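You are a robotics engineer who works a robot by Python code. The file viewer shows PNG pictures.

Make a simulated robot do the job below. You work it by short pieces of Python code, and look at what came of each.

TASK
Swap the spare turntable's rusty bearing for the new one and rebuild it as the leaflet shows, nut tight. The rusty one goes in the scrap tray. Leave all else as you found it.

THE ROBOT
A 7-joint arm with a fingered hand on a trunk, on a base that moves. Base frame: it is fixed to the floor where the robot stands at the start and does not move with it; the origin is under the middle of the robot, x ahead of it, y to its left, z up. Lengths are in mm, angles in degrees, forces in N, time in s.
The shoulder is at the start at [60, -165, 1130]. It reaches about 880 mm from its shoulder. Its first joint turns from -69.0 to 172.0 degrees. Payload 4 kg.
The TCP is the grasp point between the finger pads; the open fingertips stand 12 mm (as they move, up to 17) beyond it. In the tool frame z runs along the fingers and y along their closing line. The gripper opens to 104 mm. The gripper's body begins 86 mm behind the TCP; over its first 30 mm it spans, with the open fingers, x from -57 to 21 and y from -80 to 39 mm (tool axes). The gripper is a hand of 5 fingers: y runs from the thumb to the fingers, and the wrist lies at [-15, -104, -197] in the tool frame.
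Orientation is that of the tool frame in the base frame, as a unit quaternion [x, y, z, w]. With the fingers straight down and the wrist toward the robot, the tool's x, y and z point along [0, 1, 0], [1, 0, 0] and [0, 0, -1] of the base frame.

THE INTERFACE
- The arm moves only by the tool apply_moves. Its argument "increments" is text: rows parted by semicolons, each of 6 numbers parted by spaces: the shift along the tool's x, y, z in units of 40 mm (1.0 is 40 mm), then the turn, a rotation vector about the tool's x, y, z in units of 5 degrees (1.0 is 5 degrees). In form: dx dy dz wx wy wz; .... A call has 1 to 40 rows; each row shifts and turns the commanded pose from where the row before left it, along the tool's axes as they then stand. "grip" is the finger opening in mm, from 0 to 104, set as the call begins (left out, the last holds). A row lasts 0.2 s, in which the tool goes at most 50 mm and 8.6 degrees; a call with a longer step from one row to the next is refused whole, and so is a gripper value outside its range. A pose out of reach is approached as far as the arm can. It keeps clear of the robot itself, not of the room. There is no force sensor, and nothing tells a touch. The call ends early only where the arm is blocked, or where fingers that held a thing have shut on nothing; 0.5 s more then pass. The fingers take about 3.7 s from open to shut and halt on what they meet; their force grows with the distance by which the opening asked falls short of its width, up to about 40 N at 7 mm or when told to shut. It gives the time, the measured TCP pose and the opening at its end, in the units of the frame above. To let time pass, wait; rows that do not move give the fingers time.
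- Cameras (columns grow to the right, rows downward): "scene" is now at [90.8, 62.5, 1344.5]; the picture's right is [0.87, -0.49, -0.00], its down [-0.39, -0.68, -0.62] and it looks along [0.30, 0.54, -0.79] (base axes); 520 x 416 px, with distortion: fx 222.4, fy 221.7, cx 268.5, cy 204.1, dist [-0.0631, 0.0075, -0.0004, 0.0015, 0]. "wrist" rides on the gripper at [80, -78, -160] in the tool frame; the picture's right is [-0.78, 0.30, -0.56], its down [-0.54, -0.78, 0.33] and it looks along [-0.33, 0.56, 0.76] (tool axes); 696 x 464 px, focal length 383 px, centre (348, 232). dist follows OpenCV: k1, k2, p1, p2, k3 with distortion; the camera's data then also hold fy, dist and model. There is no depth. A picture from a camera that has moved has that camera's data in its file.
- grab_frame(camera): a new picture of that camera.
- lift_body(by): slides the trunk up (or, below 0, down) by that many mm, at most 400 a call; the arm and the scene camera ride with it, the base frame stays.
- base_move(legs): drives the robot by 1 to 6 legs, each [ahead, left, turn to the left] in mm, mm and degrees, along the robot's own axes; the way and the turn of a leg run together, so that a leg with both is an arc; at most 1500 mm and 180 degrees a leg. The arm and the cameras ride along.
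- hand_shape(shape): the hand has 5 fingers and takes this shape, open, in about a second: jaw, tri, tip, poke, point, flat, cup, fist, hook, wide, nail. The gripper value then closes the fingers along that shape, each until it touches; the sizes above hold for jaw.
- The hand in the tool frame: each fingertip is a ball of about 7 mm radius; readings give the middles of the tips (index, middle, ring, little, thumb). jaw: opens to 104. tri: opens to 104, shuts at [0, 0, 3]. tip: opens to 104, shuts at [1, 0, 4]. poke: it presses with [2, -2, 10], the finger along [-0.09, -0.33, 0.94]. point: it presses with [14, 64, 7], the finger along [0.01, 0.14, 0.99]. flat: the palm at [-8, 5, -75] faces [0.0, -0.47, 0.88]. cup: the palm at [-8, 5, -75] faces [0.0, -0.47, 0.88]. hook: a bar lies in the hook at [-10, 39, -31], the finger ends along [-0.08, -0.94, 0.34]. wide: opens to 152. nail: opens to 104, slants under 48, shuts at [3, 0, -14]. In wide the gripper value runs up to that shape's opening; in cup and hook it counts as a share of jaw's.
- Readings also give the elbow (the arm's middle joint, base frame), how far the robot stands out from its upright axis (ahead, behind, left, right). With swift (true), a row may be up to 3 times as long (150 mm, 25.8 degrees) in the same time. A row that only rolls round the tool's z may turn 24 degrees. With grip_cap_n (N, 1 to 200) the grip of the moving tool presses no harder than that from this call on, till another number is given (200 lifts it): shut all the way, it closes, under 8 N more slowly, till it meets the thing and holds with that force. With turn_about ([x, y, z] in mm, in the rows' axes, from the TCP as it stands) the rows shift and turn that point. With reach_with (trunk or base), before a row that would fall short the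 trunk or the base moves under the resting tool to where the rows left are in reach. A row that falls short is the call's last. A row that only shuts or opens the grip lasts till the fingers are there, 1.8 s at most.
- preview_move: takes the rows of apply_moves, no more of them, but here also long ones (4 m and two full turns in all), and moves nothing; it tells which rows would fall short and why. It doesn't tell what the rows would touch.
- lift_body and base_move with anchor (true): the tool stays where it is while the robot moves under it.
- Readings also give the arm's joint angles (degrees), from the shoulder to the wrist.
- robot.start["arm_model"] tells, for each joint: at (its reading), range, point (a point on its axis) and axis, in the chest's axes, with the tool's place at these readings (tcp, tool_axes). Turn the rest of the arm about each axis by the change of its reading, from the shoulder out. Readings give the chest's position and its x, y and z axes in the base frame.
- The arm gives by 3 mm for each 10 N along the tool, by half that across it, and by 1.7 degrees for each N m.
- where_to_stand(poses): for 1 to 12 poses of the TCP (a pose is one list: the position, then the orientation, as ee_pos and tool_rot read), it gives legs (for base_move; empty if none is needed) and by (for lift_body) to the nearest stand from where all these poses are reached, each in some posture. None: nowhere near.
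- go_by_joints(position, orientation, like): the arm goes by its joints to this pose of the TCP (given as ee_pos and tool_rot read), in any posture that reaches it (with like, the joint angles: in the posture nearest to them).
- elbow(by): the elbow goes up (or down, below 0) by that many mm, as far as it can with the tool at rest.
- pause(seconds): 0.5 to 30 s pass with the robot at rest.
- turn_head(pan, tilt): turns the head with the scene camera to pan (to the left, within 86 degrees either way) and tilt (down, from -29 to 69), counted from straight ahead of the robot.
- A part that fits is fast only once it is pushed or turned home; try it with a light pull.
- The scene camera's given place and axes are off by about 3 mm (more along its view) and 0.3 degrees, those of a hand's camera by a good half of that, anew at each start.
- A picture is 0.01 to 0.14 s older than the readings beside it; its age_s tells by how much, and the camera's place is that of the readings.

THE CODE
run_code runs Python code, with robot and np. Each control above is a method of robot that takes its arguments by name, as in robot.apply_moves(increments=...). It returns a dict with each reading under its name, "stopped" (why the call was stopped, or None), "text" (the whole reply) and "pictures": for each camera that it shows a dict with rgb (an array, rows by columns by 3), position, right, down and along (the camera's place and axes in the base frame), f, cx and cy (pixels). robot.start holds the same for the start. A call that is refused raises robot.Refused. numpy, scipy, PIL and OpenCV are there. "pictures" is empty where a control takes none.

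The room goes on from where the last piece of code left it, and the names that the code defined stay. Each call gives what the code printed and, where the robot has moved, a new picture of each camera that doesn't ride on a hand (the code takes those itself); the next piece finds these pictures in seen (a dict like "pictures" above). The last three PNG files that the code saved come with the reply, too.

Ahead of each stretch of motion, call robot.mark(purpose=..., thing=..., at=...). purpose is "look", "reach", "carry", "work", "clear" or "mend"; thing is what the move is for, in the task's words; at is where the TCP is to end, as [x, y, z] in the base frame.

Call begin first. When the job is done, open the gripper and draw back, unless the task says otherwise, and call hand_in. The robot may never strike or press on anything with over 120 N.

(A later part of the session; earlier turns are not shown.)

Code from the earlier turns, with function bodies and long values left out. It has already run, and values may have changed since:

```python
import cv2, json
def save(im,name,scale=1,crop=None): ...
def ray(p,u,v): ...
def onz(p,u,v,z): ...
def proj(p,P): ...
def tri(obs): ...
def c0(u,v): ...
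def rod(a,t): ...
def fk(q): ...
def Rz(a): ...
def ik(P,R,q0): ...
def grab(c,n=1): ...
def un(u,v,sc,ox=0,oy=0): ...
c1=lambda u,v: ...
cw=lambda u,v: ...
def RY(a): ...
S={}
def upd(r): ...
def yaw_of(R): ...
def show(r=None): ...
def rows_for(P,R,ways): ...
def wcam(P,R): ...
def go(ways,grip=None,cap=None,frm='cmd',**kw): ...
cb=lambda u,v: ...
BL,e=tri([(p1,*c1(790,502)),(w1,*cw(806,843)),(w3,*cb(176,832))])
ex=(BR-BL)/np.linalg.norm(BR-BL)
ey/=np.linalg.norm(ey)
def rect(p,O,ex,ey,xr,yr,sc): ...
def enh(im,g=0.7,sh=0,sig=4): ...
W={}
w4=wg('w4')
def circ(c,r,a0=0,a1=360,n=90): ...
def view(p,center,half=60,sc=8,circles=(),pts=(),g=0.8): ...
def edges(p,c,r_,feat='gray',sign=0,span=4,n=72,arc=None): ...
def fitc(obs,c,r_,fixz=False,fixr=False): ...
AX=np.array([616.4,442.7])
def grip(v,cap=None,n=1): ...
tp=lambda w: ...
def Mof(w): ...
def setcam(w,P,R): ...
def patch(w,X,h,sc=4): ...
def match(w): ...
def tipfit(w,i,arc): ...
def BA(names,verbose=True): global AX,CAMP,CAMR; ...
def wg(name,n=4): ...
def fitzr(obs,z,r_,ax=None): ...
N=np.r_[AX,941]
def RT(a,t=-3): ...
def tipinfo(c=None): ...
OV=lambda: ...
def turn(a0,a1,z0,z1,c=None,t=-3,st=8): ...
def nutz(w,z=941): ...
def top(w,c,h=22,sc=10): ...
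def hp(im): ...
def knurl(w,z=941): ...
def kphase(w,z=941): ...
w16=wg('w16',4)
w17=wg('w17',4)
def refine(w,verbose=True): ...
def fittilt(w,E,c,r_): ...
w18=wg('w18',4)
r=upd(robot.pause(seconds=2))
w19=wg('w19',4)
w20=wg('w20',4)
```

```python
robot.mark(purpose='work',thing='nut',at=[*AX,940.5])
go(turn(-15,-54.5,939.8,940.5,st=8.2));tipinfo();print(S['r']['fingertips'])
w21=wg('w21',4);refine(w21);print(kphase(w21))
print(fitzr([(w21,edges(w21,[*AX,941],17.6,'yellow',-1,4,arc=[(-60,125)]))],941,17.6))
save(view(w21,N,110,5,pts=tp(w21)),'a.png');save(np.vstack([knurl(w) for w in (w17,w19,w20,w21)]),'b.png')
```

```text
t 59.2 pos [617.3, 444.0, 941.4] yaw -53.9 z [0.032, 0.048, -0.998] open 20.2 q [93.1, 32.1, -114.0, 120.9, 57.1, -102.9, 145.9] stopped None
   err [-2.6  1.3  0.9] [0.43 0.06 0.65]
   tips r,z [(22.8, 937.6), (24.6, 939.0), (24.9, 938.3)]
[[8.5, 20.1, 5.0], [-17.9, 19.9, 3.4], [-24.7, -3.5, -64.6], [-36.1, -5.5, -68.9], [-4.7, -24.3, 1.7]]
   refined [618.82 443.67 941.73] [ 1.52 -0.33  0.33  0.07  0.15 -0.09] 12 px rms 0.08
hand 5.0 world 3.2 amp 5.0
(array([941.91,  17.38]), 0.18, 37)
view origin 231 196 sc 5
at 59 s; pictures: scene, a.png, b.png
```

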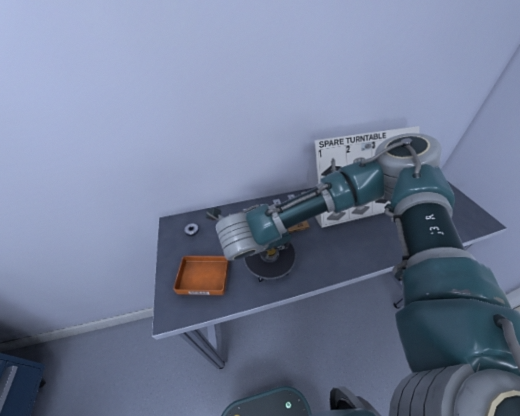

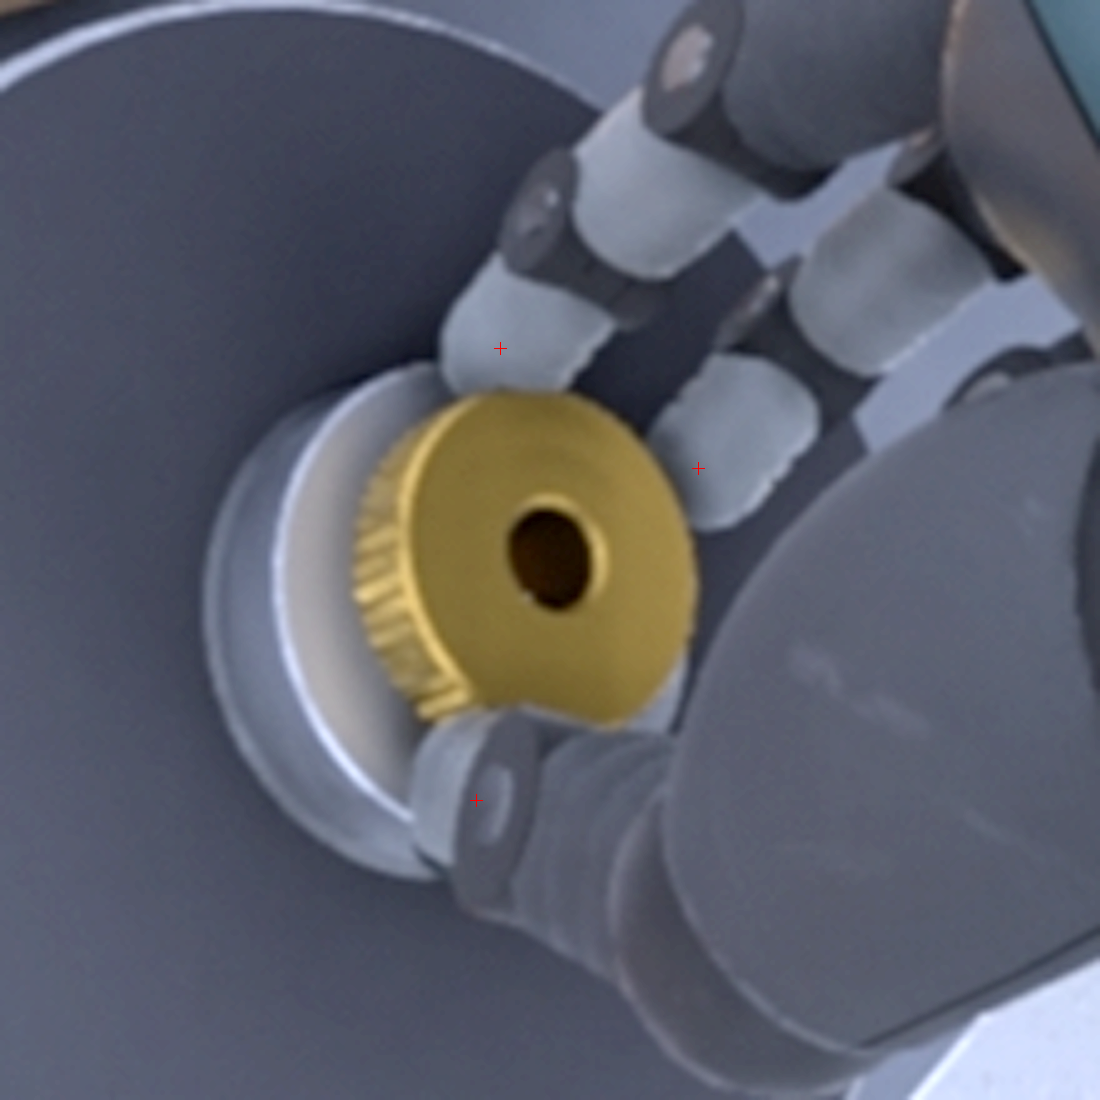

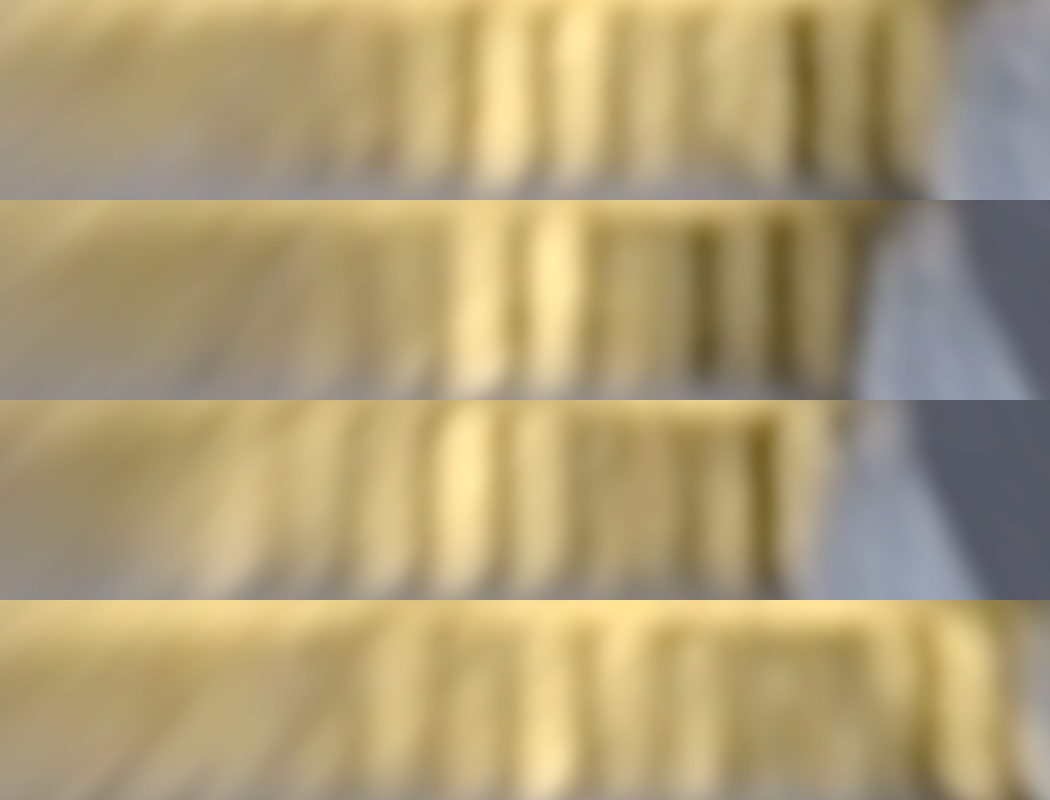

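```python
def state(name,show_=True,z=941):
    w=wg(name,4);refine(w)
    T=[w['Pt']+w['Rt']@t for t in w['tips'][[0,1,4]]]
    print('   tips r,z',[(round(float(np.linalg.norm(t[:2]-AX)),1),round(float(t[2]),1)) for t in T],w['tips'][[0,1,4]].tolist(),kphase(w,z))
    print('   nut',fitzr([(w,edges(w,[*AX,z],17.6,'yellow',-1,5,arc=[(-60,125)]))],z,17.6),'mat',fittilt(w,edges(w,[*AX,917.2],72.84,'gray',1,6,n=144,arc=[(70,300)]),[*AX,917.2],72.84))
    return w
robot.mark(purpose='mend',thing='nut',at=[*AX,943.7])
grip(40)
go(turn(-54.5,-72,940.5,943.7,st=6))
w22=state('w22')
grip(0,cap=12)
w23=state('w23')
save(np.hstack([view(w,N,70,6,pts=tp(w)) for w in (w22,w23)]),'a.png')
```

```text
t 60.6 pos [620.3, 443.9, 942.8] yaw -54.6 z [0.03, 0.04, -0.999] open 41.6 q [93.0, 32.1, -113.6, 120.6, 57.8, -102.9, 145.7] stopped None
   tips [[7.7, 26.6, 3.5], [-8.1, 25.8, 3.6], [-24.2, -7.1, -56.6], [-37.8, -8.3, -62.1], [0.5, -28.6, 3.7]] err [0.4 1.2 2.3]
t 61.9 pos [620.0, 441.8, 942.1] yaw -72.0 z [0.04, 0.024, -0.999] open 40.2 q [89.7, 29.2, -108.6, 113.9, 67.2, -110.1, 157.7] stopped None
   err [ 0.1 -0.9 -1.6] [-0.27  0.22  0.01]
   refined [619.78 442.67 942.58] [-0.22  0.87  0.48  0.13  0.07  0.02] 10 px rms 0.07
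   tips r,z [(27.7, 940.3), (27.0, 940.2), (28.0, 938.4)] [[7.7, 26.6, 3.5], [-8.1, 25.8, 3.6], [1.6, -28.0, 2.9]] hand 4.7 world 7.3 amp 8.0
   nut (array([941.29,  17.54]), 0.09, 38) mat (array([619.43, 442.44, 917.36]), array([-0.05, -0.05]), 0.05)
t 63.2 pos [619.5, 441.7, 941.8] yaw -72.0 z [0.038, 0.023, -0.999] open 31.0 q [89.7, 29.2, -108.6, 113.9, 67.1, -110.0, 157.6] stopped None
   tips [[7.7, 21.6, 4.7], [-9.3, 20.9, 3.8], [-25.4, -7.7, -60.3], [-36.3, -7.7, -66.8], [-0.3, -22.7, 3.4]] err [-0.4 -1.  -1.9]
   refined [619.38 442.5  942.38] [-0.12  0.8   0.58  0.14 -0.03  0.12] 10 px rms 0.05
   tips r,z [(22.6, 938.7), (22.5, 939.5), (23.1, 937.9)] [[7.7, 21.6, 4.7], [-9.3, 20.9, 3.8], [-0.3, -22.7, 3.4]] hand 4.2 world 6.8 amp 8.7
   nut (array([941.25,  17.49]), 0.24, 38) mat (array([619.8 , 442.75, 917.42]), array([-0.02,  0.03]), 0.04)
view origin 268 235 sc 6
view origin 268 234 sc 6
at 63 s; pictures: scene, a.png
```

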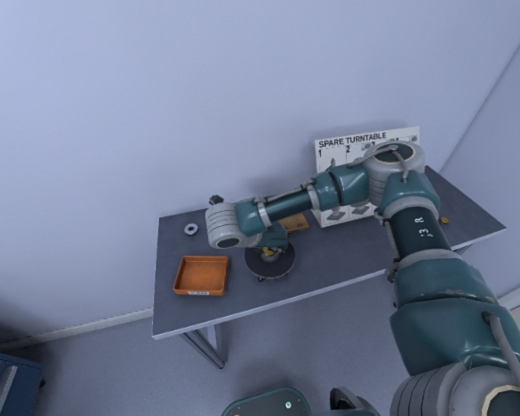

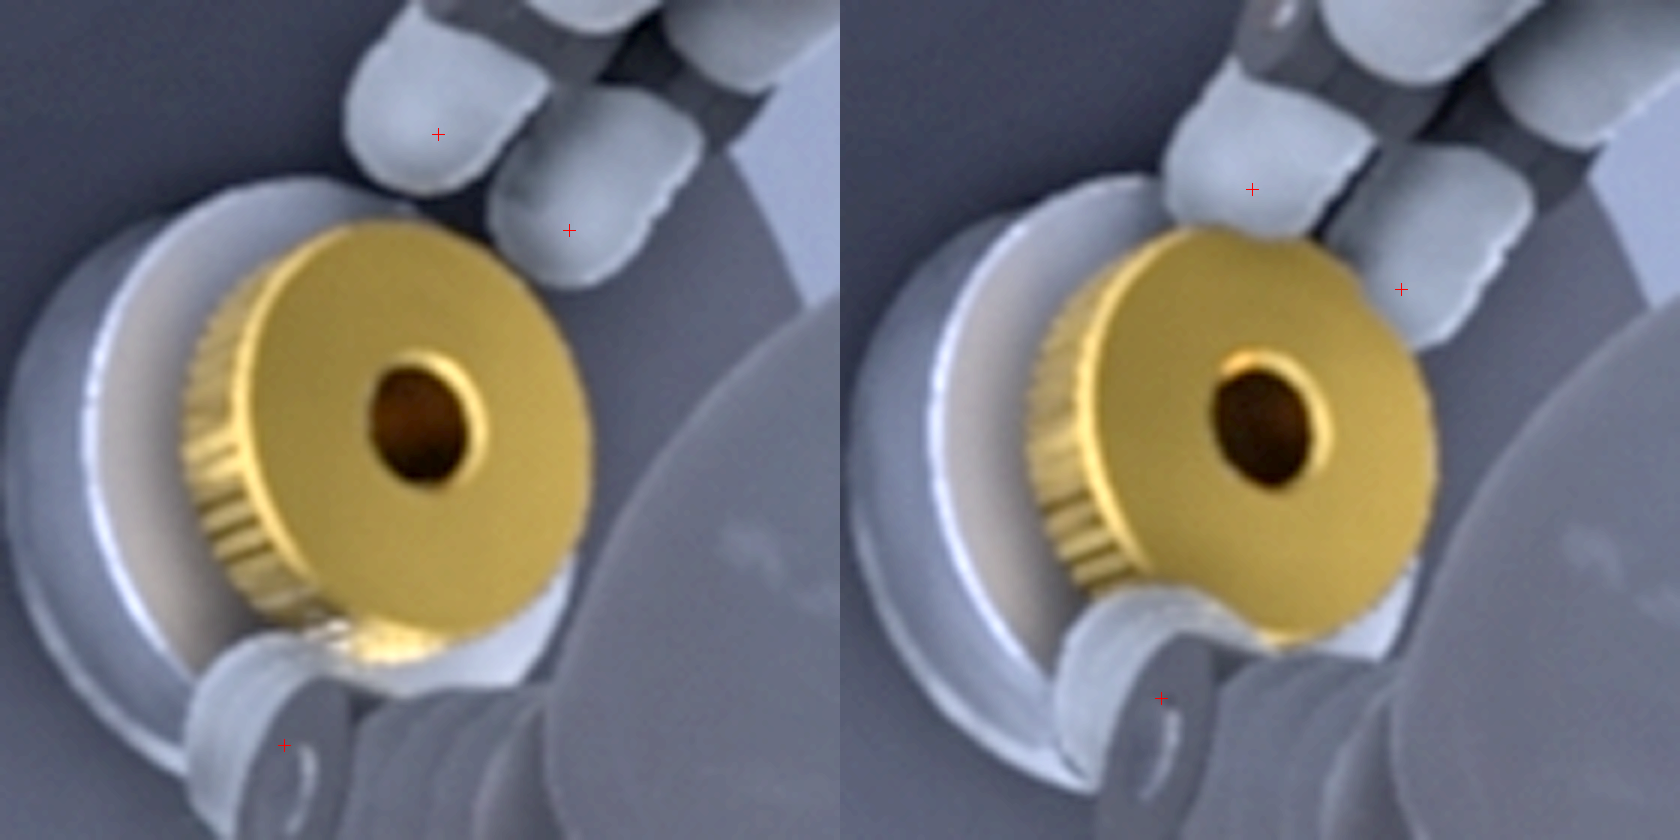

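```python
robot.mark(purpose='work',thing='nut',at=[*AX,942.5])
go([([*AX,943.0],RT(-72),0.12)],grip=0,cap=30);tipinfo()
if S['r']['opening']>24:
    go(turn(-72,-47.5,943,942.3,st=5))
w24=state('w24')
save(np.hstack([view(w,N,70,6,pts=tp(w)) for w in (w23,w24)]),'a.png');save(np.vstack([knurl(w) for w in (w23,w24)]),'b.png')
```

```text
t 64.6 pos [619.6, 441.7, 941.7] yaw -71.9 z [0.038, 0.025, -0.999] open 24.4 q [89.7, 29.3, -108.6, 113.8, 67.1, -109.9, 157.5] stopped None
   err [-0.3 -1.  -1.3] [-0.21  0.32  0.11]
   tips r,z [(21.1, 939.3), (22.2, 939.0), (22.7, 937.6)]
t 66.1 pos [620.6, 442.6, 942.5] yaw -48.3 z [0.024, 0.039, -0.999] open 23.3 q [96.6, 32.8, -117.7, 123.0, 56.1, -98.0, 142.6] stopped None
   err [ 0.7 -0.1  0.2] [-0.28  0.27 -0.81]
   refined [620.89 442.23 943.  ] [ 0.29 -0.37  0.5   0.02  0.03  0.02] 12 px rms 0.09
   tips r,z [(20.4, 941.1), (20.5, 941.1), (23.8, 939.3)] [[8.8, 18.6, 2.8], [-9.8, 17.1, 2.7], [8.5, -22.9, 2.7]] hand 2.0 world 5.8 amp 5.6
   nut (array([940.98,  17.55]), 0.41, 37) mat (array([620.52, 442.96, 917.77]), array([0.77, 0.52]), 0.05)
view origin 268 234 sc 6
view origin 265 235 sc 6
at 66 s; pictures: scene, a.png, b.png
```

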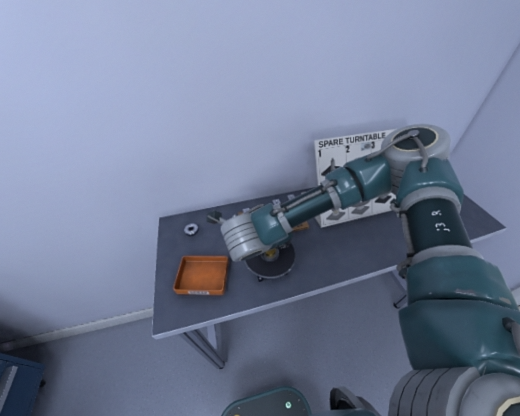

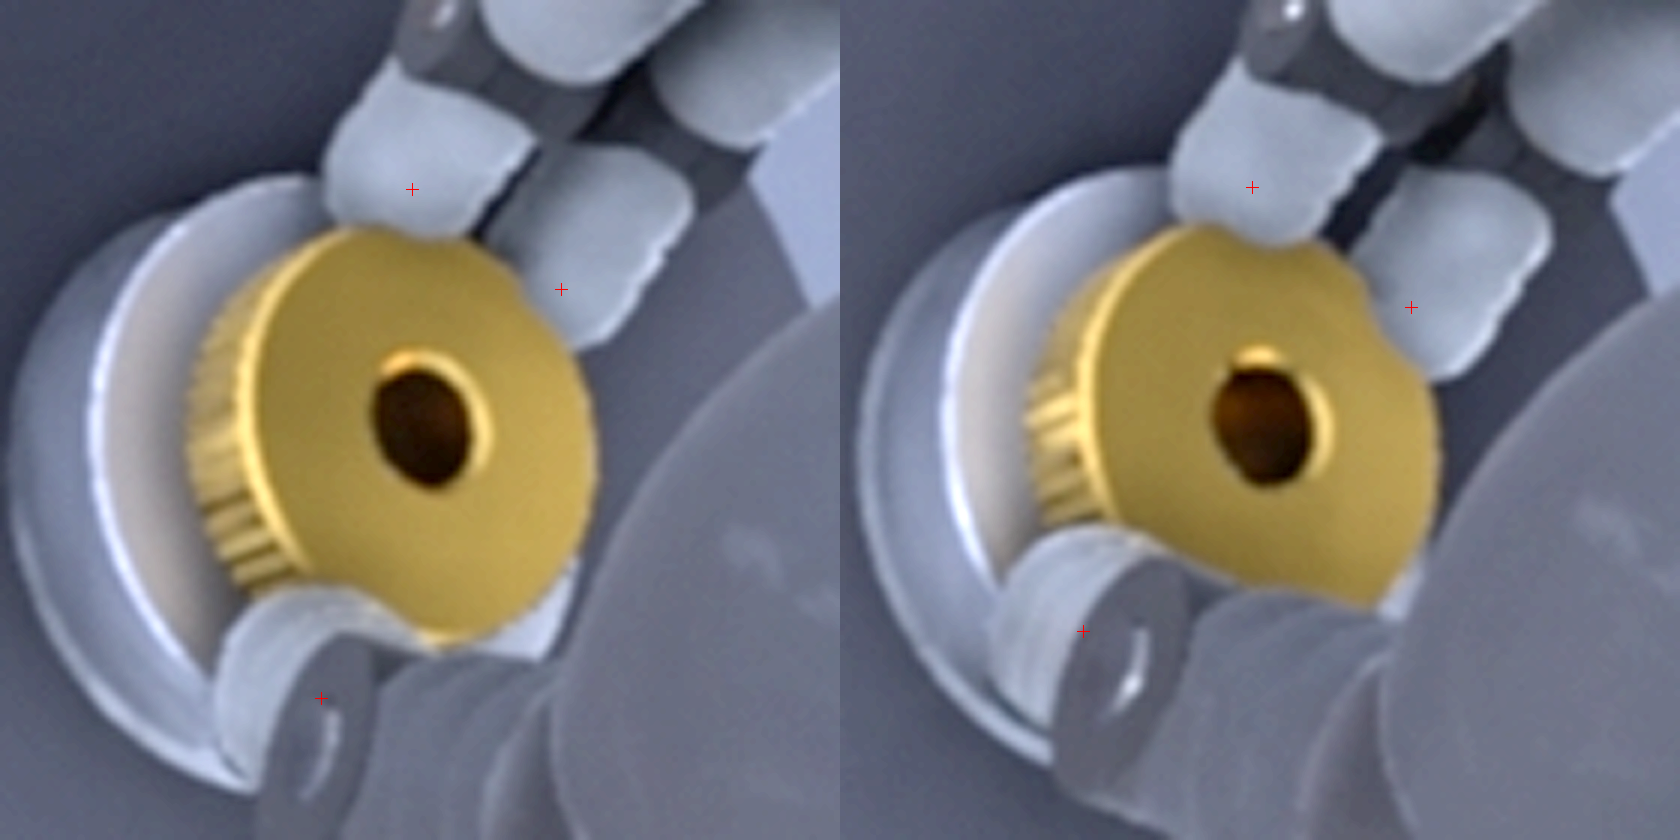

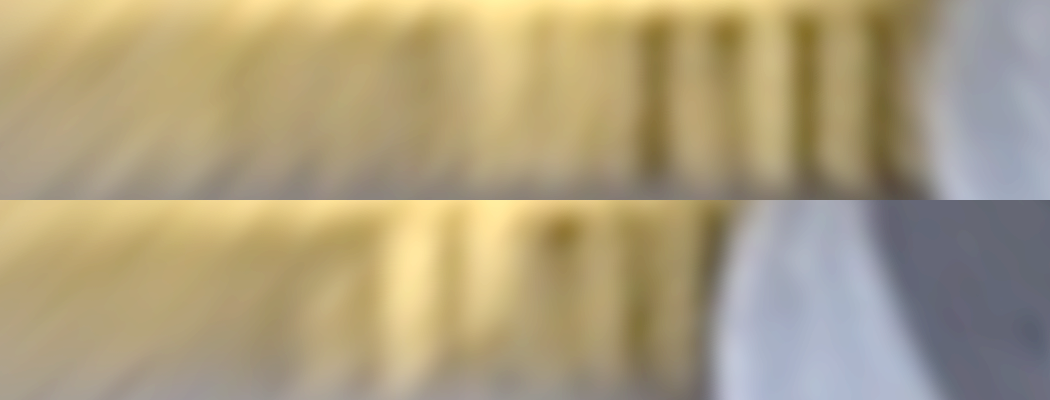

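```python
def nutc(w,z=941):
    E=edges(w,[*AX,z],17.6,'yellow',-1,6,arc=[(-40,20),(95,125)]);return fitc([(w,E)],[*AX,z],17.6,fixz=True,fixr=True)[0]
def knurlw(w,z=941,a0=None):
    c=nutc(w,z)
    A,Z=np.meshgrid(np.radians(a0+np.arange(0,120,.1)),np.arange(0,-10,-.08))
    X=np.stack([c[0]+17.8*np.cos(A),c[1]+17.8*np.sin(A),z+Z],-1)
    uv=proj(w,X.reshape(-1,3)).reshape(*A.shape,2).astype(np.float32)
    im=enh(cv2.remap(w['rgb'],uv[...,0],uv[...,1],cv2.INTER_LANCZOS4));im[:8,::75]=(255,0,0);return im
for n in ('w17','w18','w19','w21','w22','w23','w24'): print(n,nutc(W[n]))
save(np.vstack([knurlw(W[n],a0=120) for n in ('w17','w18','w19','w21','w22','w23','w24')]),'a.png')
p24=grab('scene',8);save(view(p24,N,40,12),'b.png')
```

```text
w17 [620.64 442.58 941.    17.6 ]
w18 [620.35 442.51 941.    17.6 ]
w19 [620.47 442.54 941.    17.6 ]
w21 [620.5  442.49 941.    17.6 ]
w22 [620.16 442.67 941.    17.6 ]
w23 [620.17 442.53 941.    17.6 ]
w24 [620.22 442.41 941.    17.6 ]
view origin 231 210 sc 12
at 66 s; pictures: a.png, b.png
```

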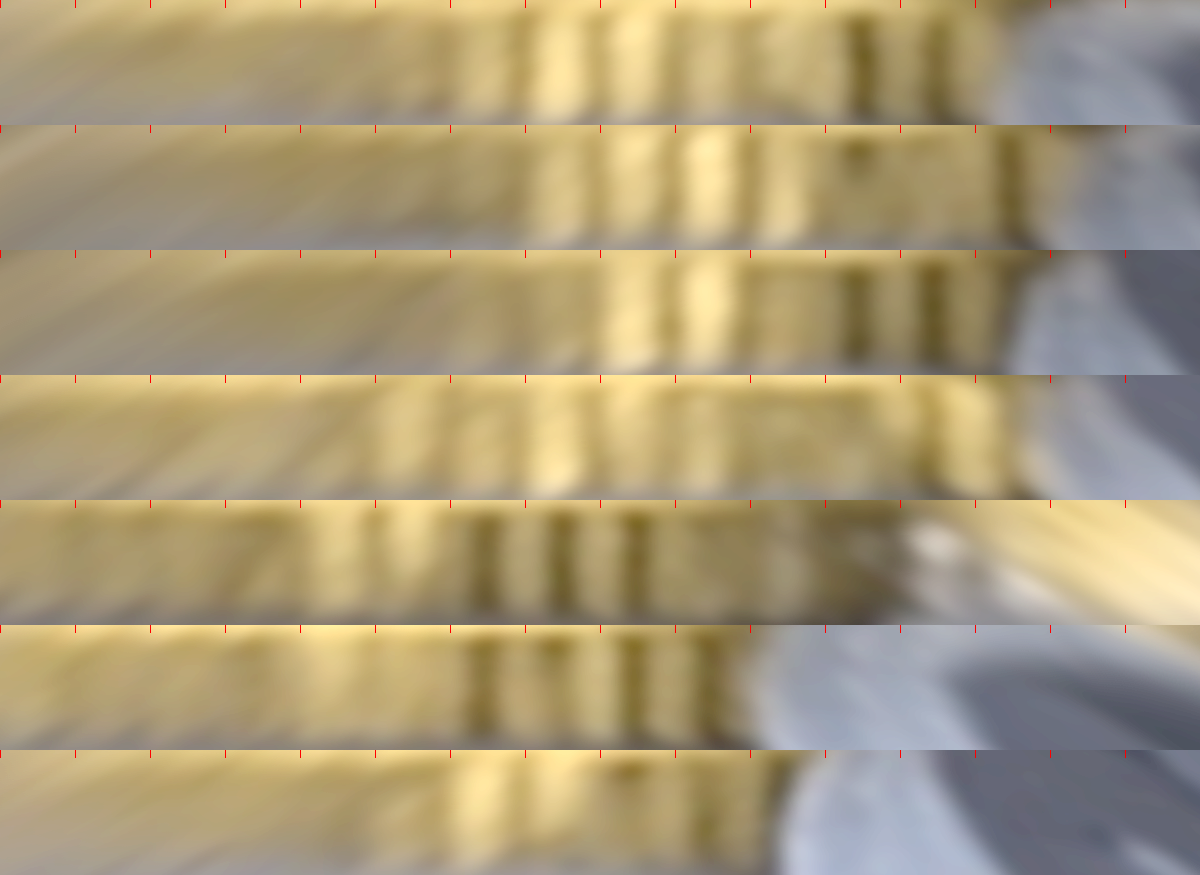

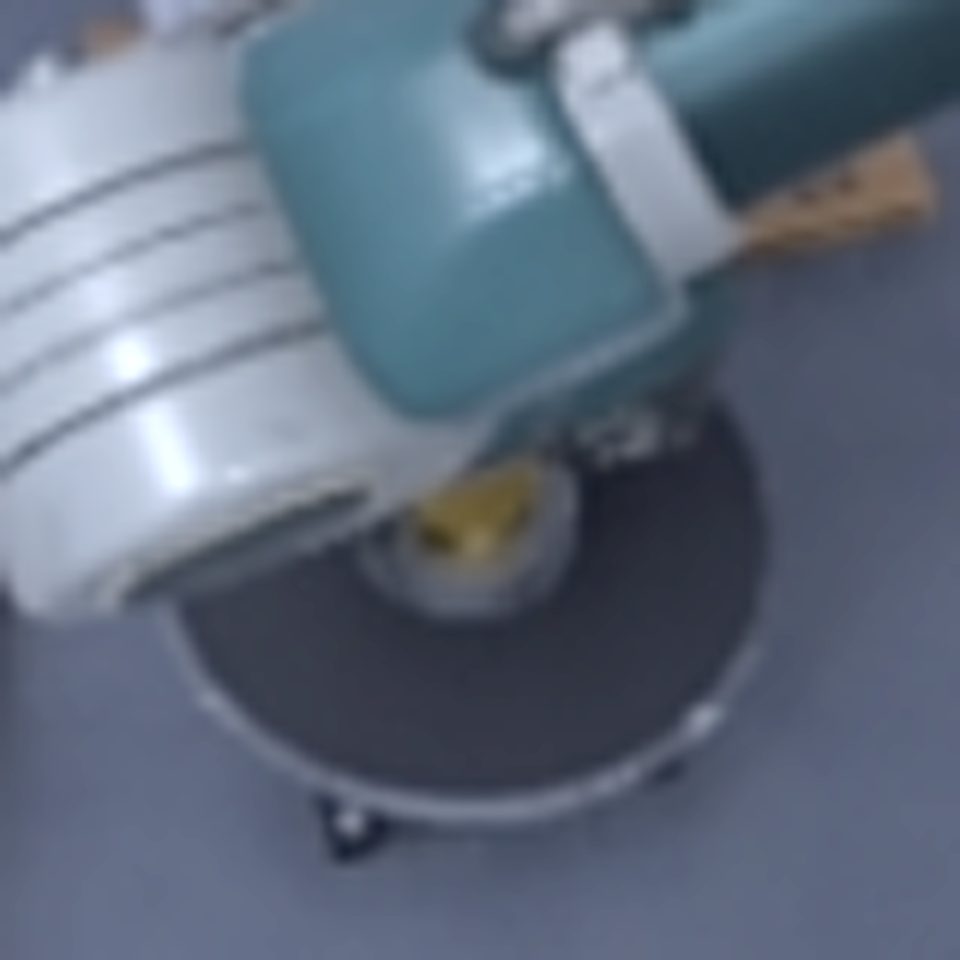

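```python
def off(a,dx,z,dy=0):
    R=RY(a);return np.r_[AX,z]+R[:,0]*dx+R[:,1]*dy
robot.mark(purpose='mend',thing='nut',at=off(-60,-6,943).tolist())
grip(42)
go([(off(-60,-6,943),RT(-60,-2),3,6)])
w25=state('w25')
grip(0,cap=12)
w26=state('w26')
save(np.hstack([view(w,N,70,6,pts=tp(w)) for w in (w25,w26)]),'a.png')
```

```text
t 67.6 pos [619.8, 442.3, 941.9] yaw -47.6 z [0.03, 0.043, -0.999] open 43.0 q [96.5, 32.7, -118.1, 123.2, 55.4, -98.1, 142.4] stopped None
   tips [[9.4, 28.2, 4.0], [-9.0, 28.8, 4.4], [-25.0, -6.8, -55.2], [-35.4, -7.6, -63.1], [-0.6, -30.1, 3.0]] err [-0.1 -0.4 -0.4]
t 68.7 pos [625.4, 437.8, 942.8] yaw -59.9 z [0.025, 0.029, -0.999] open 43.3 q [94.5, 31.4, -115.5, 120.1, 62.1, -102.4, 151.3] stopped None
   err [ 1.3 -0.6 -0.2] [ 0.23 -0.01  0.12]
   refined [625.77 438.64 942.96] [0.37 0.84 0.16 0.01 0.17 0.  ] 11 px rms 0.07
   tips r,z [(29.7, 940.0), (34.2, 939.5), (28.2, 939.5)] [[9.4, 28.2, 4.0], [-9.0, 28.8, 4.4], [0.2, -28.8, 2.4]] hand 4.4 world 4.1 amp 5.8
   nut (array([941.28,  17.48]), 0.11, 37) mat (array([619.94, 442.78, 917.55]), array([ 0.17, -0.09]), 0.04)
t 70.4 pos [625.7, 437.7, 942.9] yaw -59.8 z [0.025, 0.029, -0.999] open 27.4 q [94.6, 31.4, -115.5, 120.1, 62.1, -102.4, 151.2] stopped None
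   tips [[8.7, 20.0, 4.6], [-8.8, 14.3, 3.5], [-25.0, -6.5, -58.2], [-35.6, -7.9, -66.5], [0.3, -24.9, 3.6]] err [ 1.6 -0.7 -0.1]
   refined [626.07 438.5  943.16] [ 0.37  0.8   0.26 -0.01  0.11  0.01] 11 px rms 0.07
   tips r,z [(21.6, 939.3), (22.6, 940.2), (24.4, 938.7)] [[8.7, 20.0, 4.6], [-8.8, 14.3, 3.5], [0.3, -24.9, 3.6]] hand 4.0 world 3.8 amp 4.4
   nut (array([940.68,  17.65]), 0.2, 37) mat (array([619.91, 442.81, 917.59]), array([ 0.1 , -0.08]), 0.05)
view origin 255 231 sc 6
view origin 254 231 sc 6
at 70 s; pictures: scene, a.png
```

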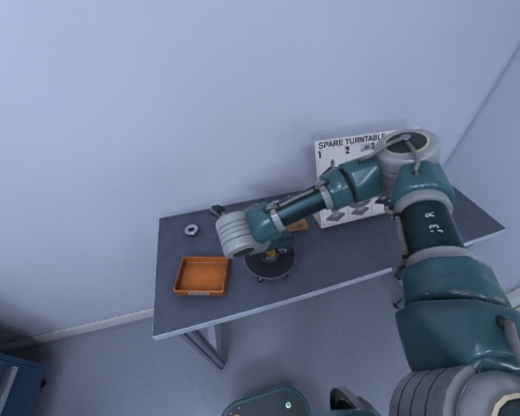

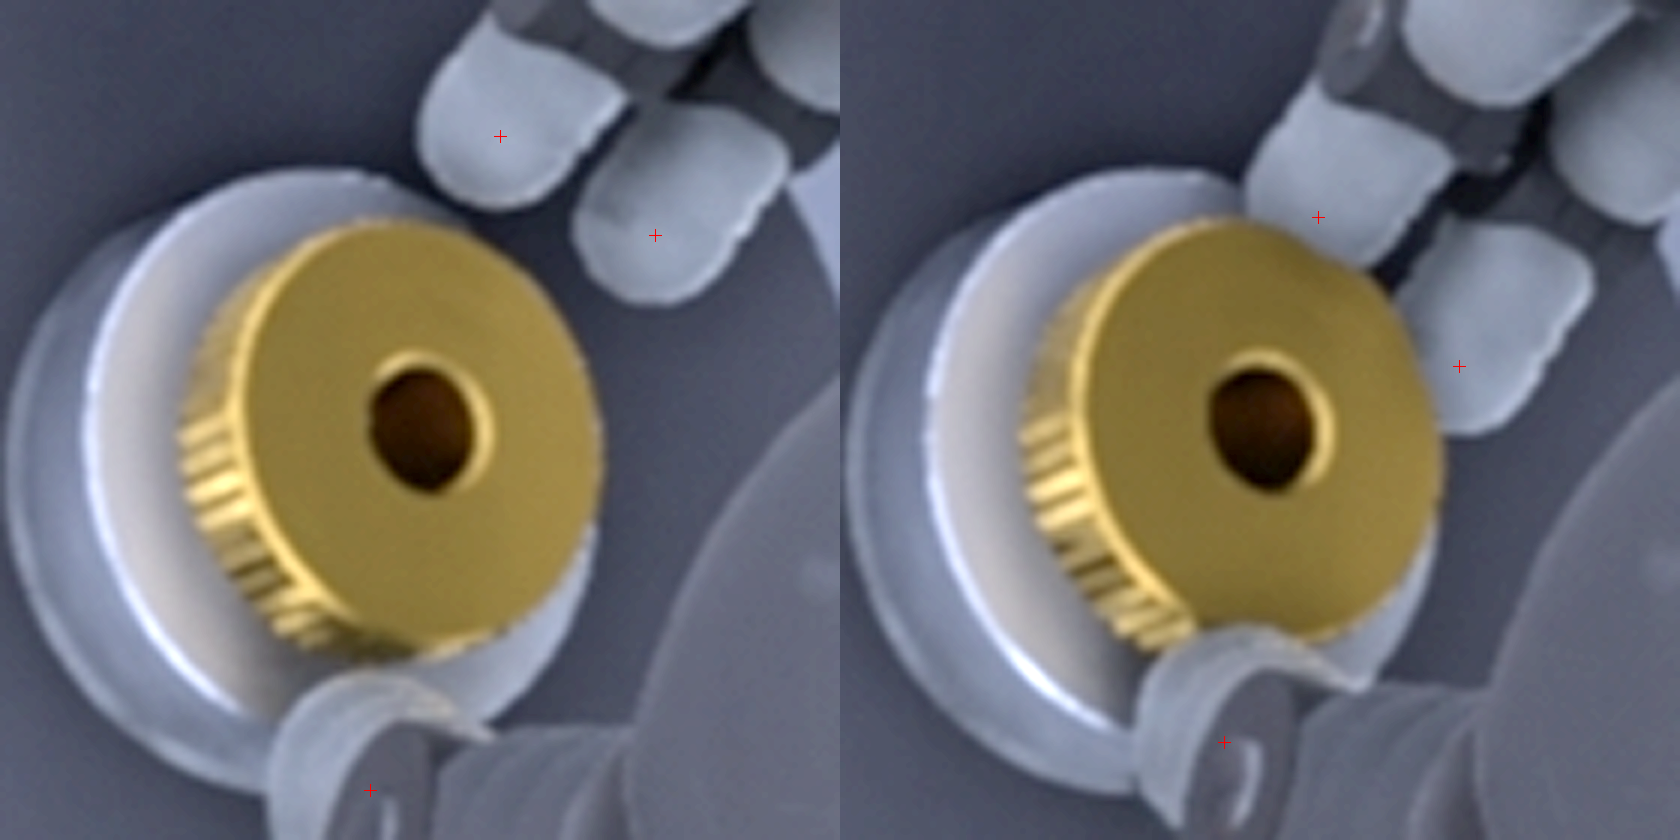

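```python
robot.mark(purpose='work',thing='nut',at=off(-35,-5,941).tolist())
go([(off(-60,-6,941.3),RT(-60,-2),0.2)],grip=0,cap=200);tipinfo();print(S['r']['fingertips'])
if S['r']['opening']>17:
    go([(off(a,-6,941.3-(a+60)/40),RT(a,-2)) for a in (-55,-50,-45,-40,-35)])
w27=state('w27')
save(np.hstack([view(w,N,70,6,pts=tp(w)) for w in (w26,w27)]),'a.png');save(np.vstack([knurlw(w,a0=120) for w in (w18,w25,w26,w27)]),'b.png')
```

```text
t 72.7 pos [634.3, 440.3, 942.9] yaw -60.7 z [0.04, 0.027, -0.999] open 1.2 q [94.4, 31.2, -115.7, 119.2, 62.6, -103.3, 151.1] stopped None
   err [10.2  1.9  1.6] [ 0.14 -0.82 -0.76]
   tips r,z [(19.8, 938.7), (23.9, 939.1), (20.7, 945.3)]
[[11.0, 10.9, 4.6], [-7.7, 5.1, 4.1], [-24.9, -4.5, -65.7], [-36.7, -5.1, -70.2], [-7.2, 0.0, -2.3]]
   refined [635.5  440.47 942.64] [ 1.2   0.17 -0.26  0.    0.02  0.02] 11 px rms 0.07
   tips r,z [(20.8, 938.5), (25.1, 938.8), (21.8, 945.0)] [[11.0, 10.9, 4.6], [-7.7, 5.1, 4.1], [-7.2, 0.0, -2.3]] hand 4.2 world 3.0 amp 10.4
   nut (array([940.23,  17.66]), 0.46, 37) mat (array([620.19, 442.79, 917.79]), array([1.07, 0.3 ]), 0.05)
view origin 254 231 sc 6
view origin 241 241 sc 6
at 73 s; pictures: scene, a.png, b.png
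```

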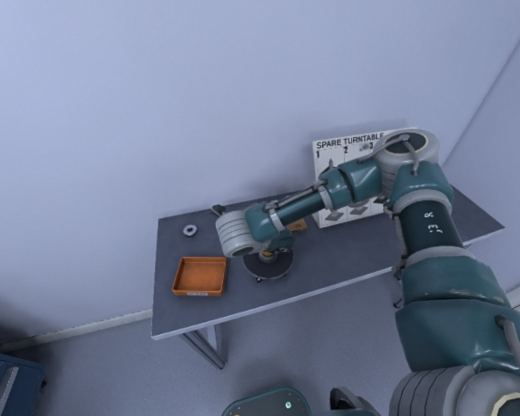

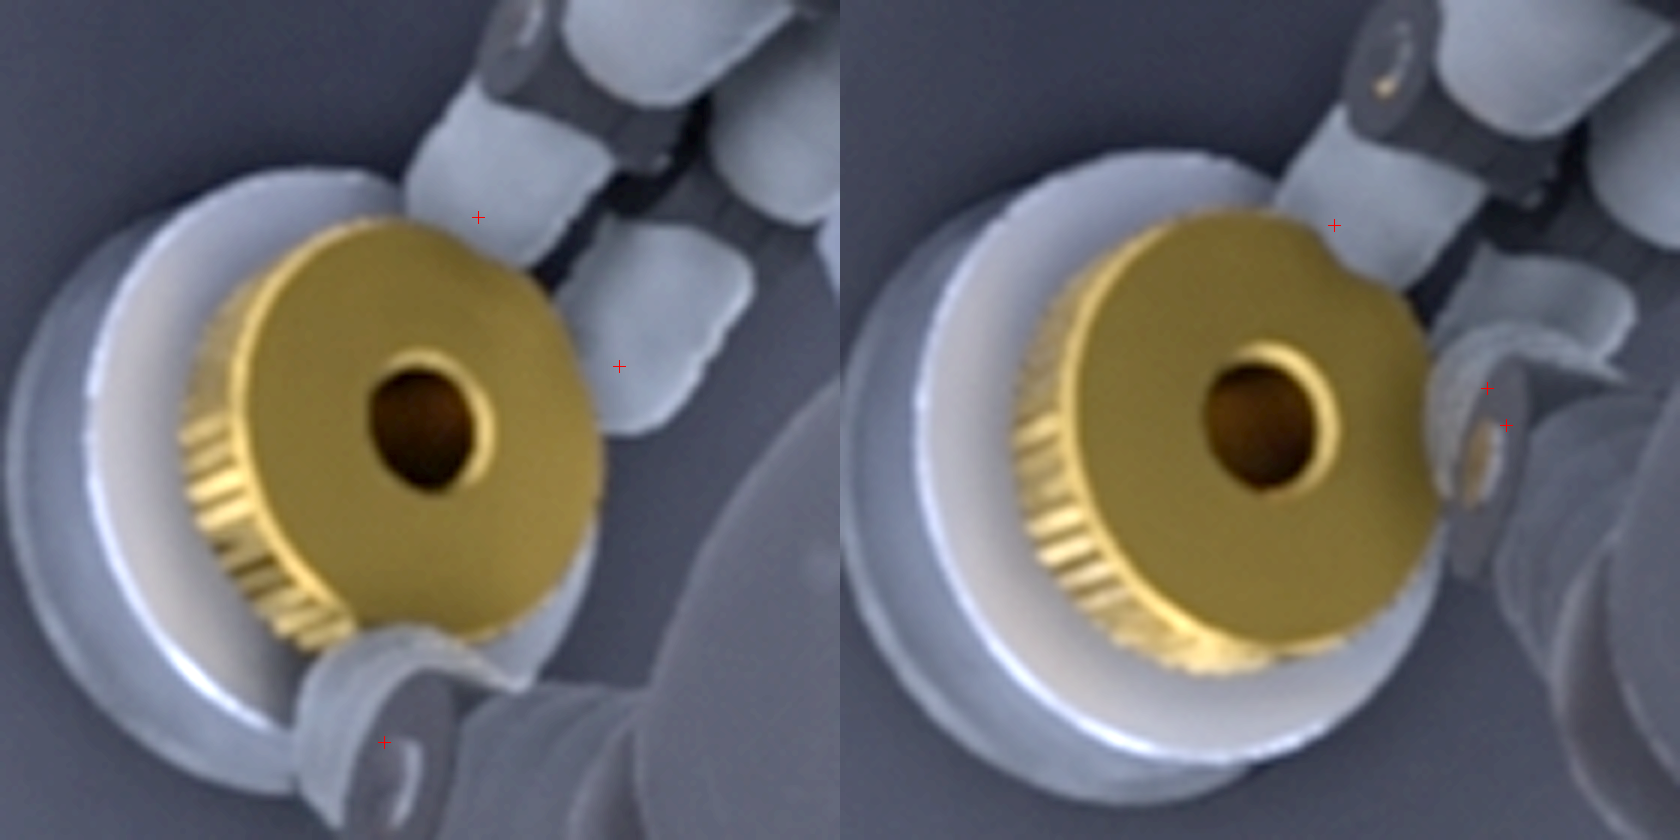

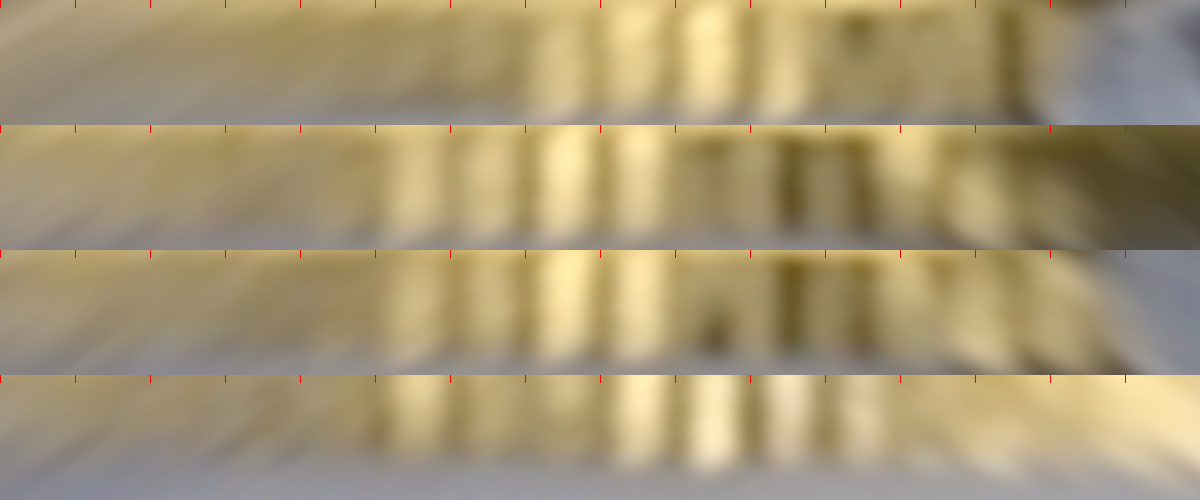

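```python
robot.mark(purpose='mend',thing='nut',at=[*AX,942.5])
r=grip(44);print(r['robot x, y, heading'])
go([([*AX,942.5],RT(-60,-3),3,6)])
w28=state('w28')
save(view(w28,N,70,7,pts=tp(w28)),'a.png');save(np.vstack([knurlw(w,a0=120) for w in (w18,w21,w25,w28)]),'b.png')
```

```text
t 74.2 pos [624.6, 438.1, 940.7] yaw -59.9 z [0.025, 0.024, -0.999] open 45.4 q [94.3, 31.1, -115.5, 119.6, 62.1, -102.3, 151.0] stopped None
   tips [[9.4, 28.8, 3.8], [-8.2, 29.3, 4.5], [-25.3, -7.9, -55.4], [-36.7, -8.5, -62.5], [-0.1, -30.0, 2.8]] err [ 0.5 -0.3 -0.6]
[625.8, -33.9, 104.8]
t 75.2 pos [619.5, 442.6, 942.7] yaw -59.9 z [0.033, 0.038, -0.999] open 44.8 q [94.2, 30.0, -115.4, 118.6, 61.9, -102.9, 151.1] stopped None
   err [-0.4 -0.1  0.2] [0.07 0.23 0.12]
   refined [620.38 443.14 942.19] [ 0.88  0.54 -0.51 -0.03  0.05  0.03] 11 px rms 0.06
   tips r,z [(31.0, 939.9), (31.2, 939.1), (29.2, 937.9)] [[9.4, 28.8, 3.8], [-8.2, 29.3, 4.5], [-0.1, -30.0, 2.8]] hand 0.6 world 0.3 amp 2.7
   nut (array([941.62,  17.45]), 0.12, 37) mat (array([619.77, 442.75, 917.68]), array([-0.01,  0.03]), 0.05)
view origin 268 236 sc 7
at 75 s; pictures: scene, a.png, b.png
```

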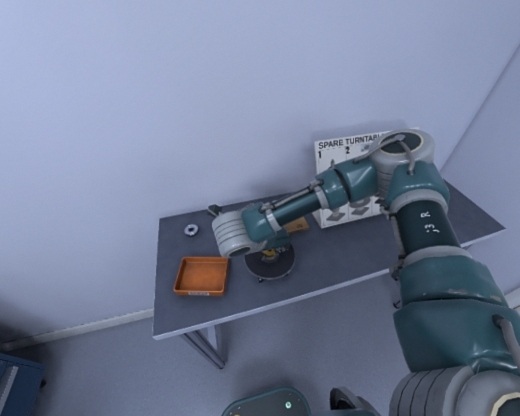

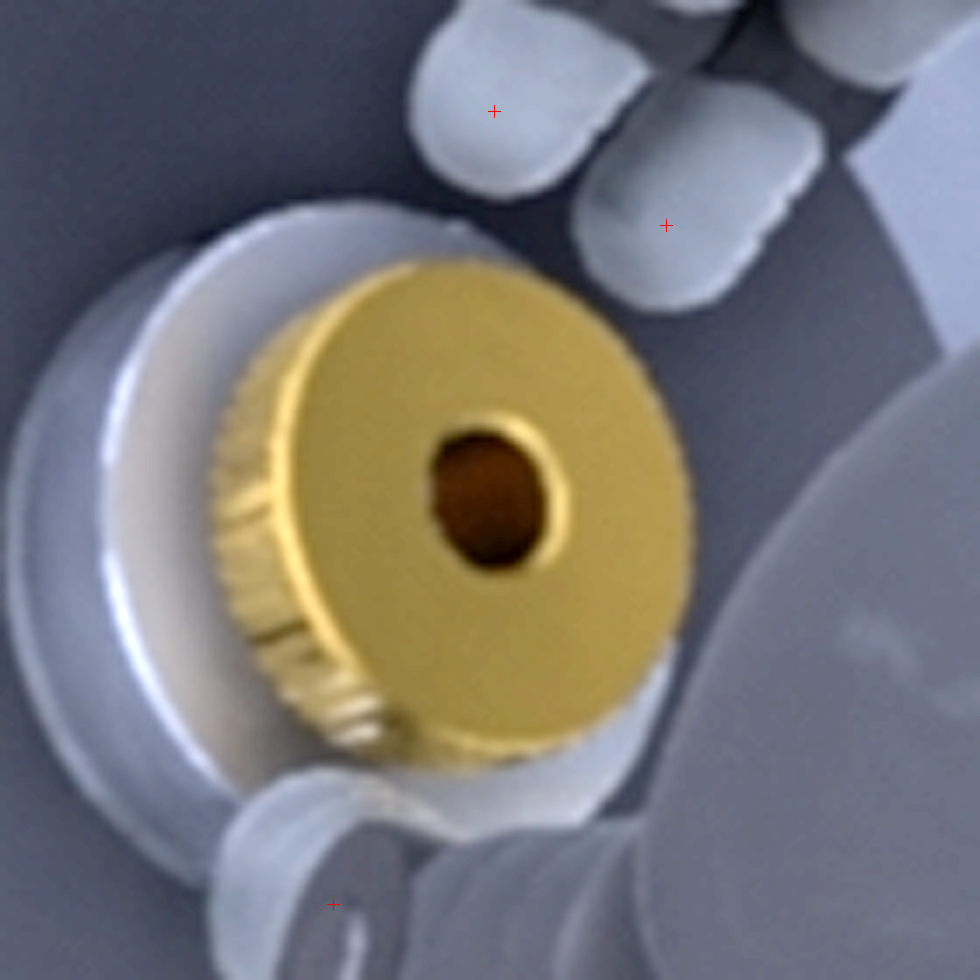

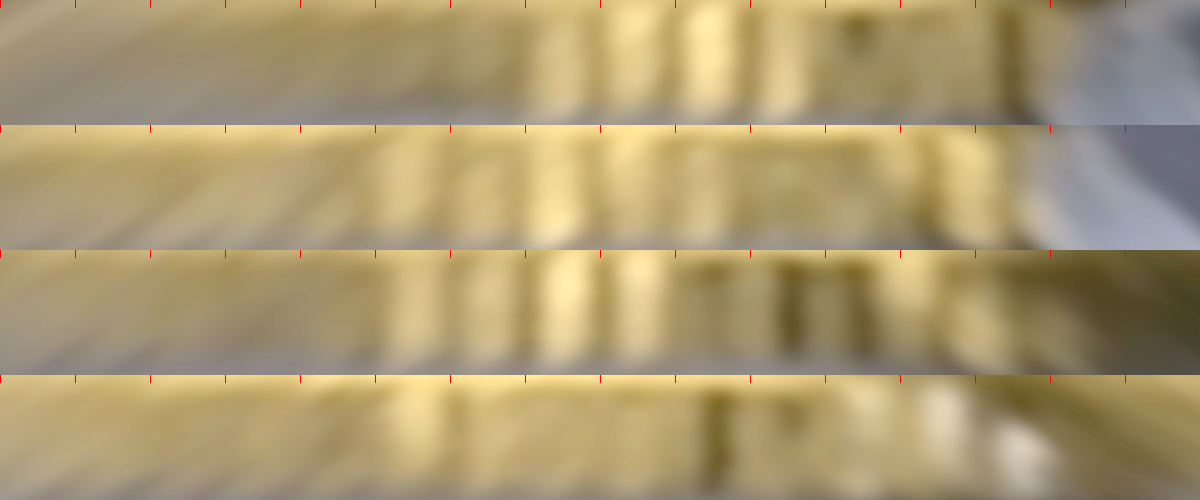

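```python
robot.mark(purpose='work',thing='nut',at=[*AX,948])
grip(0,cap=12)
go([([*AX,942.4],RT(-60,-3),0.025)],grip=0,cap=25);tipinfo()
go([([*AX,948],RT(-60,-3),2)]);tipinfo()
w29=state('w29')
save(view(w29,N,70,7,OV(),pts=tp(w29)),'a.png')
```

```text
t 76.9 pos [619.3, 442.2, 943.1] yaw -59.8 z [0.032, 0.036, -0.999] open 27.4 q [94.2, 30.1, -115.3, 118.6, 62.0, -102.9, 151.1] stopped None
   tips [[9.1, 20.2, 3.9], [-8.8, 19.7, 3.7], [-25.4, -7.3, -61.2], [-36.1, -7.9, -67.2], [0.5, -23.9, 2.5]] err [-0.6 -0.5  0.6]
t 77.9 pos [620.7, 442.7, 942.0] yaw -59.8 z [0.033, 0.038, -0.999] open 24.3 q [94.2, 30.1, -115.3, 118.7, 61.9, -102.8, 151.0] stopped None
   err [ 0.8  0.  -0.4] [0.07 0.22 0.23]
   tips r,z [(21.8, 938.9), (21.5, 938.9), (22.1, 937.7)]
t 78.8 pos [619.8, 442.4, 943.0] yaw -59.9 z [0.035, 0.033, -0.999] open 23.0 q [94.3, 30.2, -115.1, 118.8, 62.2, -103.0, 151.0] stopped None
   err [-0.1 -0.3 -5. ] [-0.23  0.1   0.11]
   tips r,z [(21.1, 939.8), (20.4, 940.1), (23.0, 938.8)]
   refined [619.83 442.73 943.24] [0.03 0.33 0.24 0.02 0.17 0.13] 11 px rms 0.07
   tips r,z [(21.5, 940.0), (20.6, 940.3), (22.7, 939.1)] [[9.0, 19.3, 4.1], [-8.6, 18.6, 3.8], [-1.3, -22.8, 3.1]] hand 6.9 world 6.6 amp 3.8
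   nut (array([941.26,  17.52]), 0.33, 37) mat (array([619.87, 442.74, 917.64]), array([ 0.03, -0.05]), 0.05)
view origin 267 236 sc 7
at 79 s; pictures: scene, a.png
```

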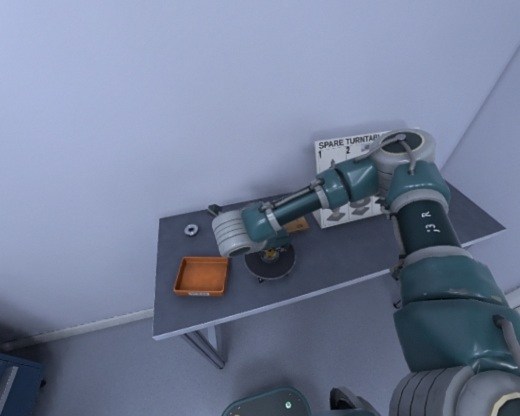

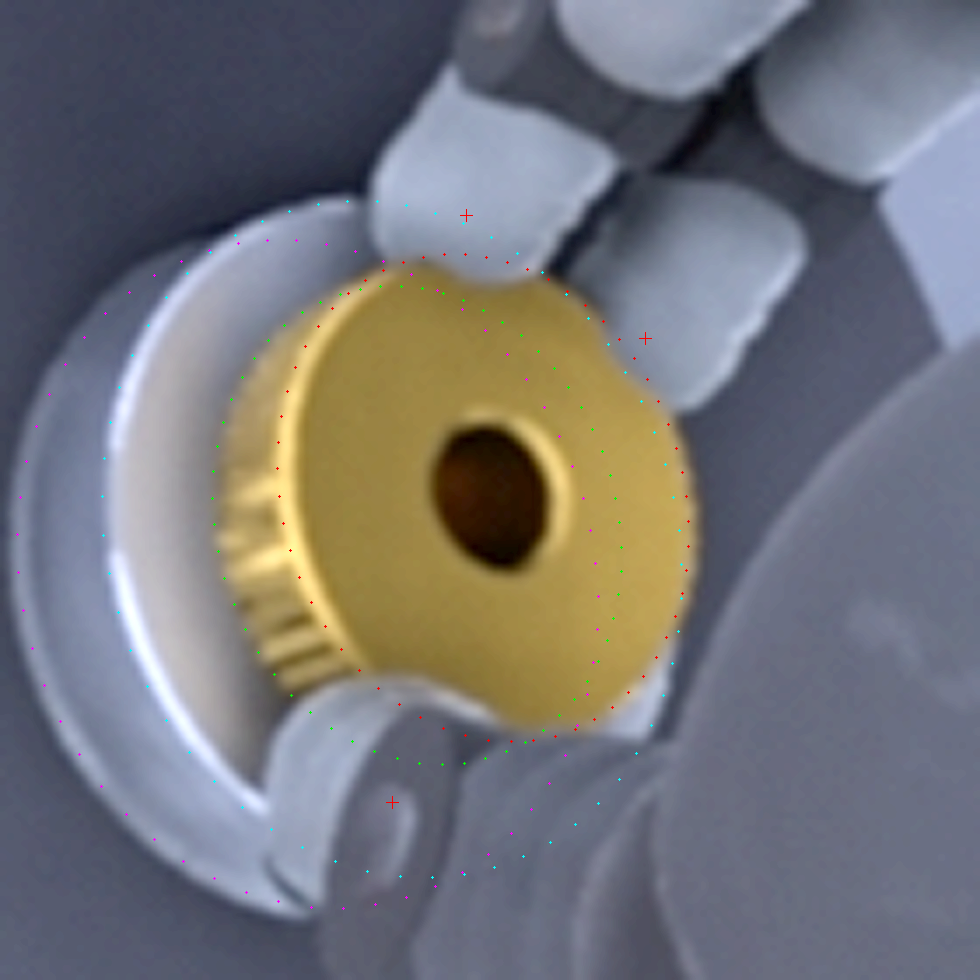

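```python
robot.mark(purpose='work',thing='nut',at=[*AX,941])
go([([*AX,941.8],RT(-60,-3),3.2),([*AX,941.5],RT(-60,-3),0.1),([*AX,941.2],RT(-45,-3),30,16),([*AX,941],RT(-31,-3),30,16)],grip=0,cap=200,swift=True);tipinfo()
w30=state('w30')
save(view(w30,N,70,7,OV(),pts=tp(w30)),'a.png');save(np.vstack([knurlw(w,a0=120) for w in (w18,w20,w29,w30)]),'b.png')
```

```text
t 80.6 pos [624.9, 441.6, 942.2] yaw -31.4 z [0.01, 0.041, -0.999] open 18.6 q [99.0, 37.3, -122.8, 128.0, 45.7, -88.7, 130.7] stopped None
   err [ 5.  -1.1  1.2] [-0.53  0.29 -0.39]
   tips r,z [(20.2, 938.9), (20.3, 939.9), (23.0, 938.5)]
   refined [625.05 441.83 943.01] [ 0.15  0.23  0.81  0.1  -0.05  0.29] 2 px rms 0.13
   tips r,z [(20.5, 939.8), (20.5, 940.7), (22.8, 939.2)] [[9.0, 19.3, 4.1], [-8.9, 14.2, 2.9], [11.7, -22.6, 2.8]] hand 4.3 world 2.5 amp 1.3
   nut (array([942.04,  17.37]), 0.34, 37) mat (array([620.16, 442.97, 918.35]), array([0.71, 0.68]), 0.11)
view origin 258 232 sc 7
at 81 s; pictures: scene, a.png, b.png
```

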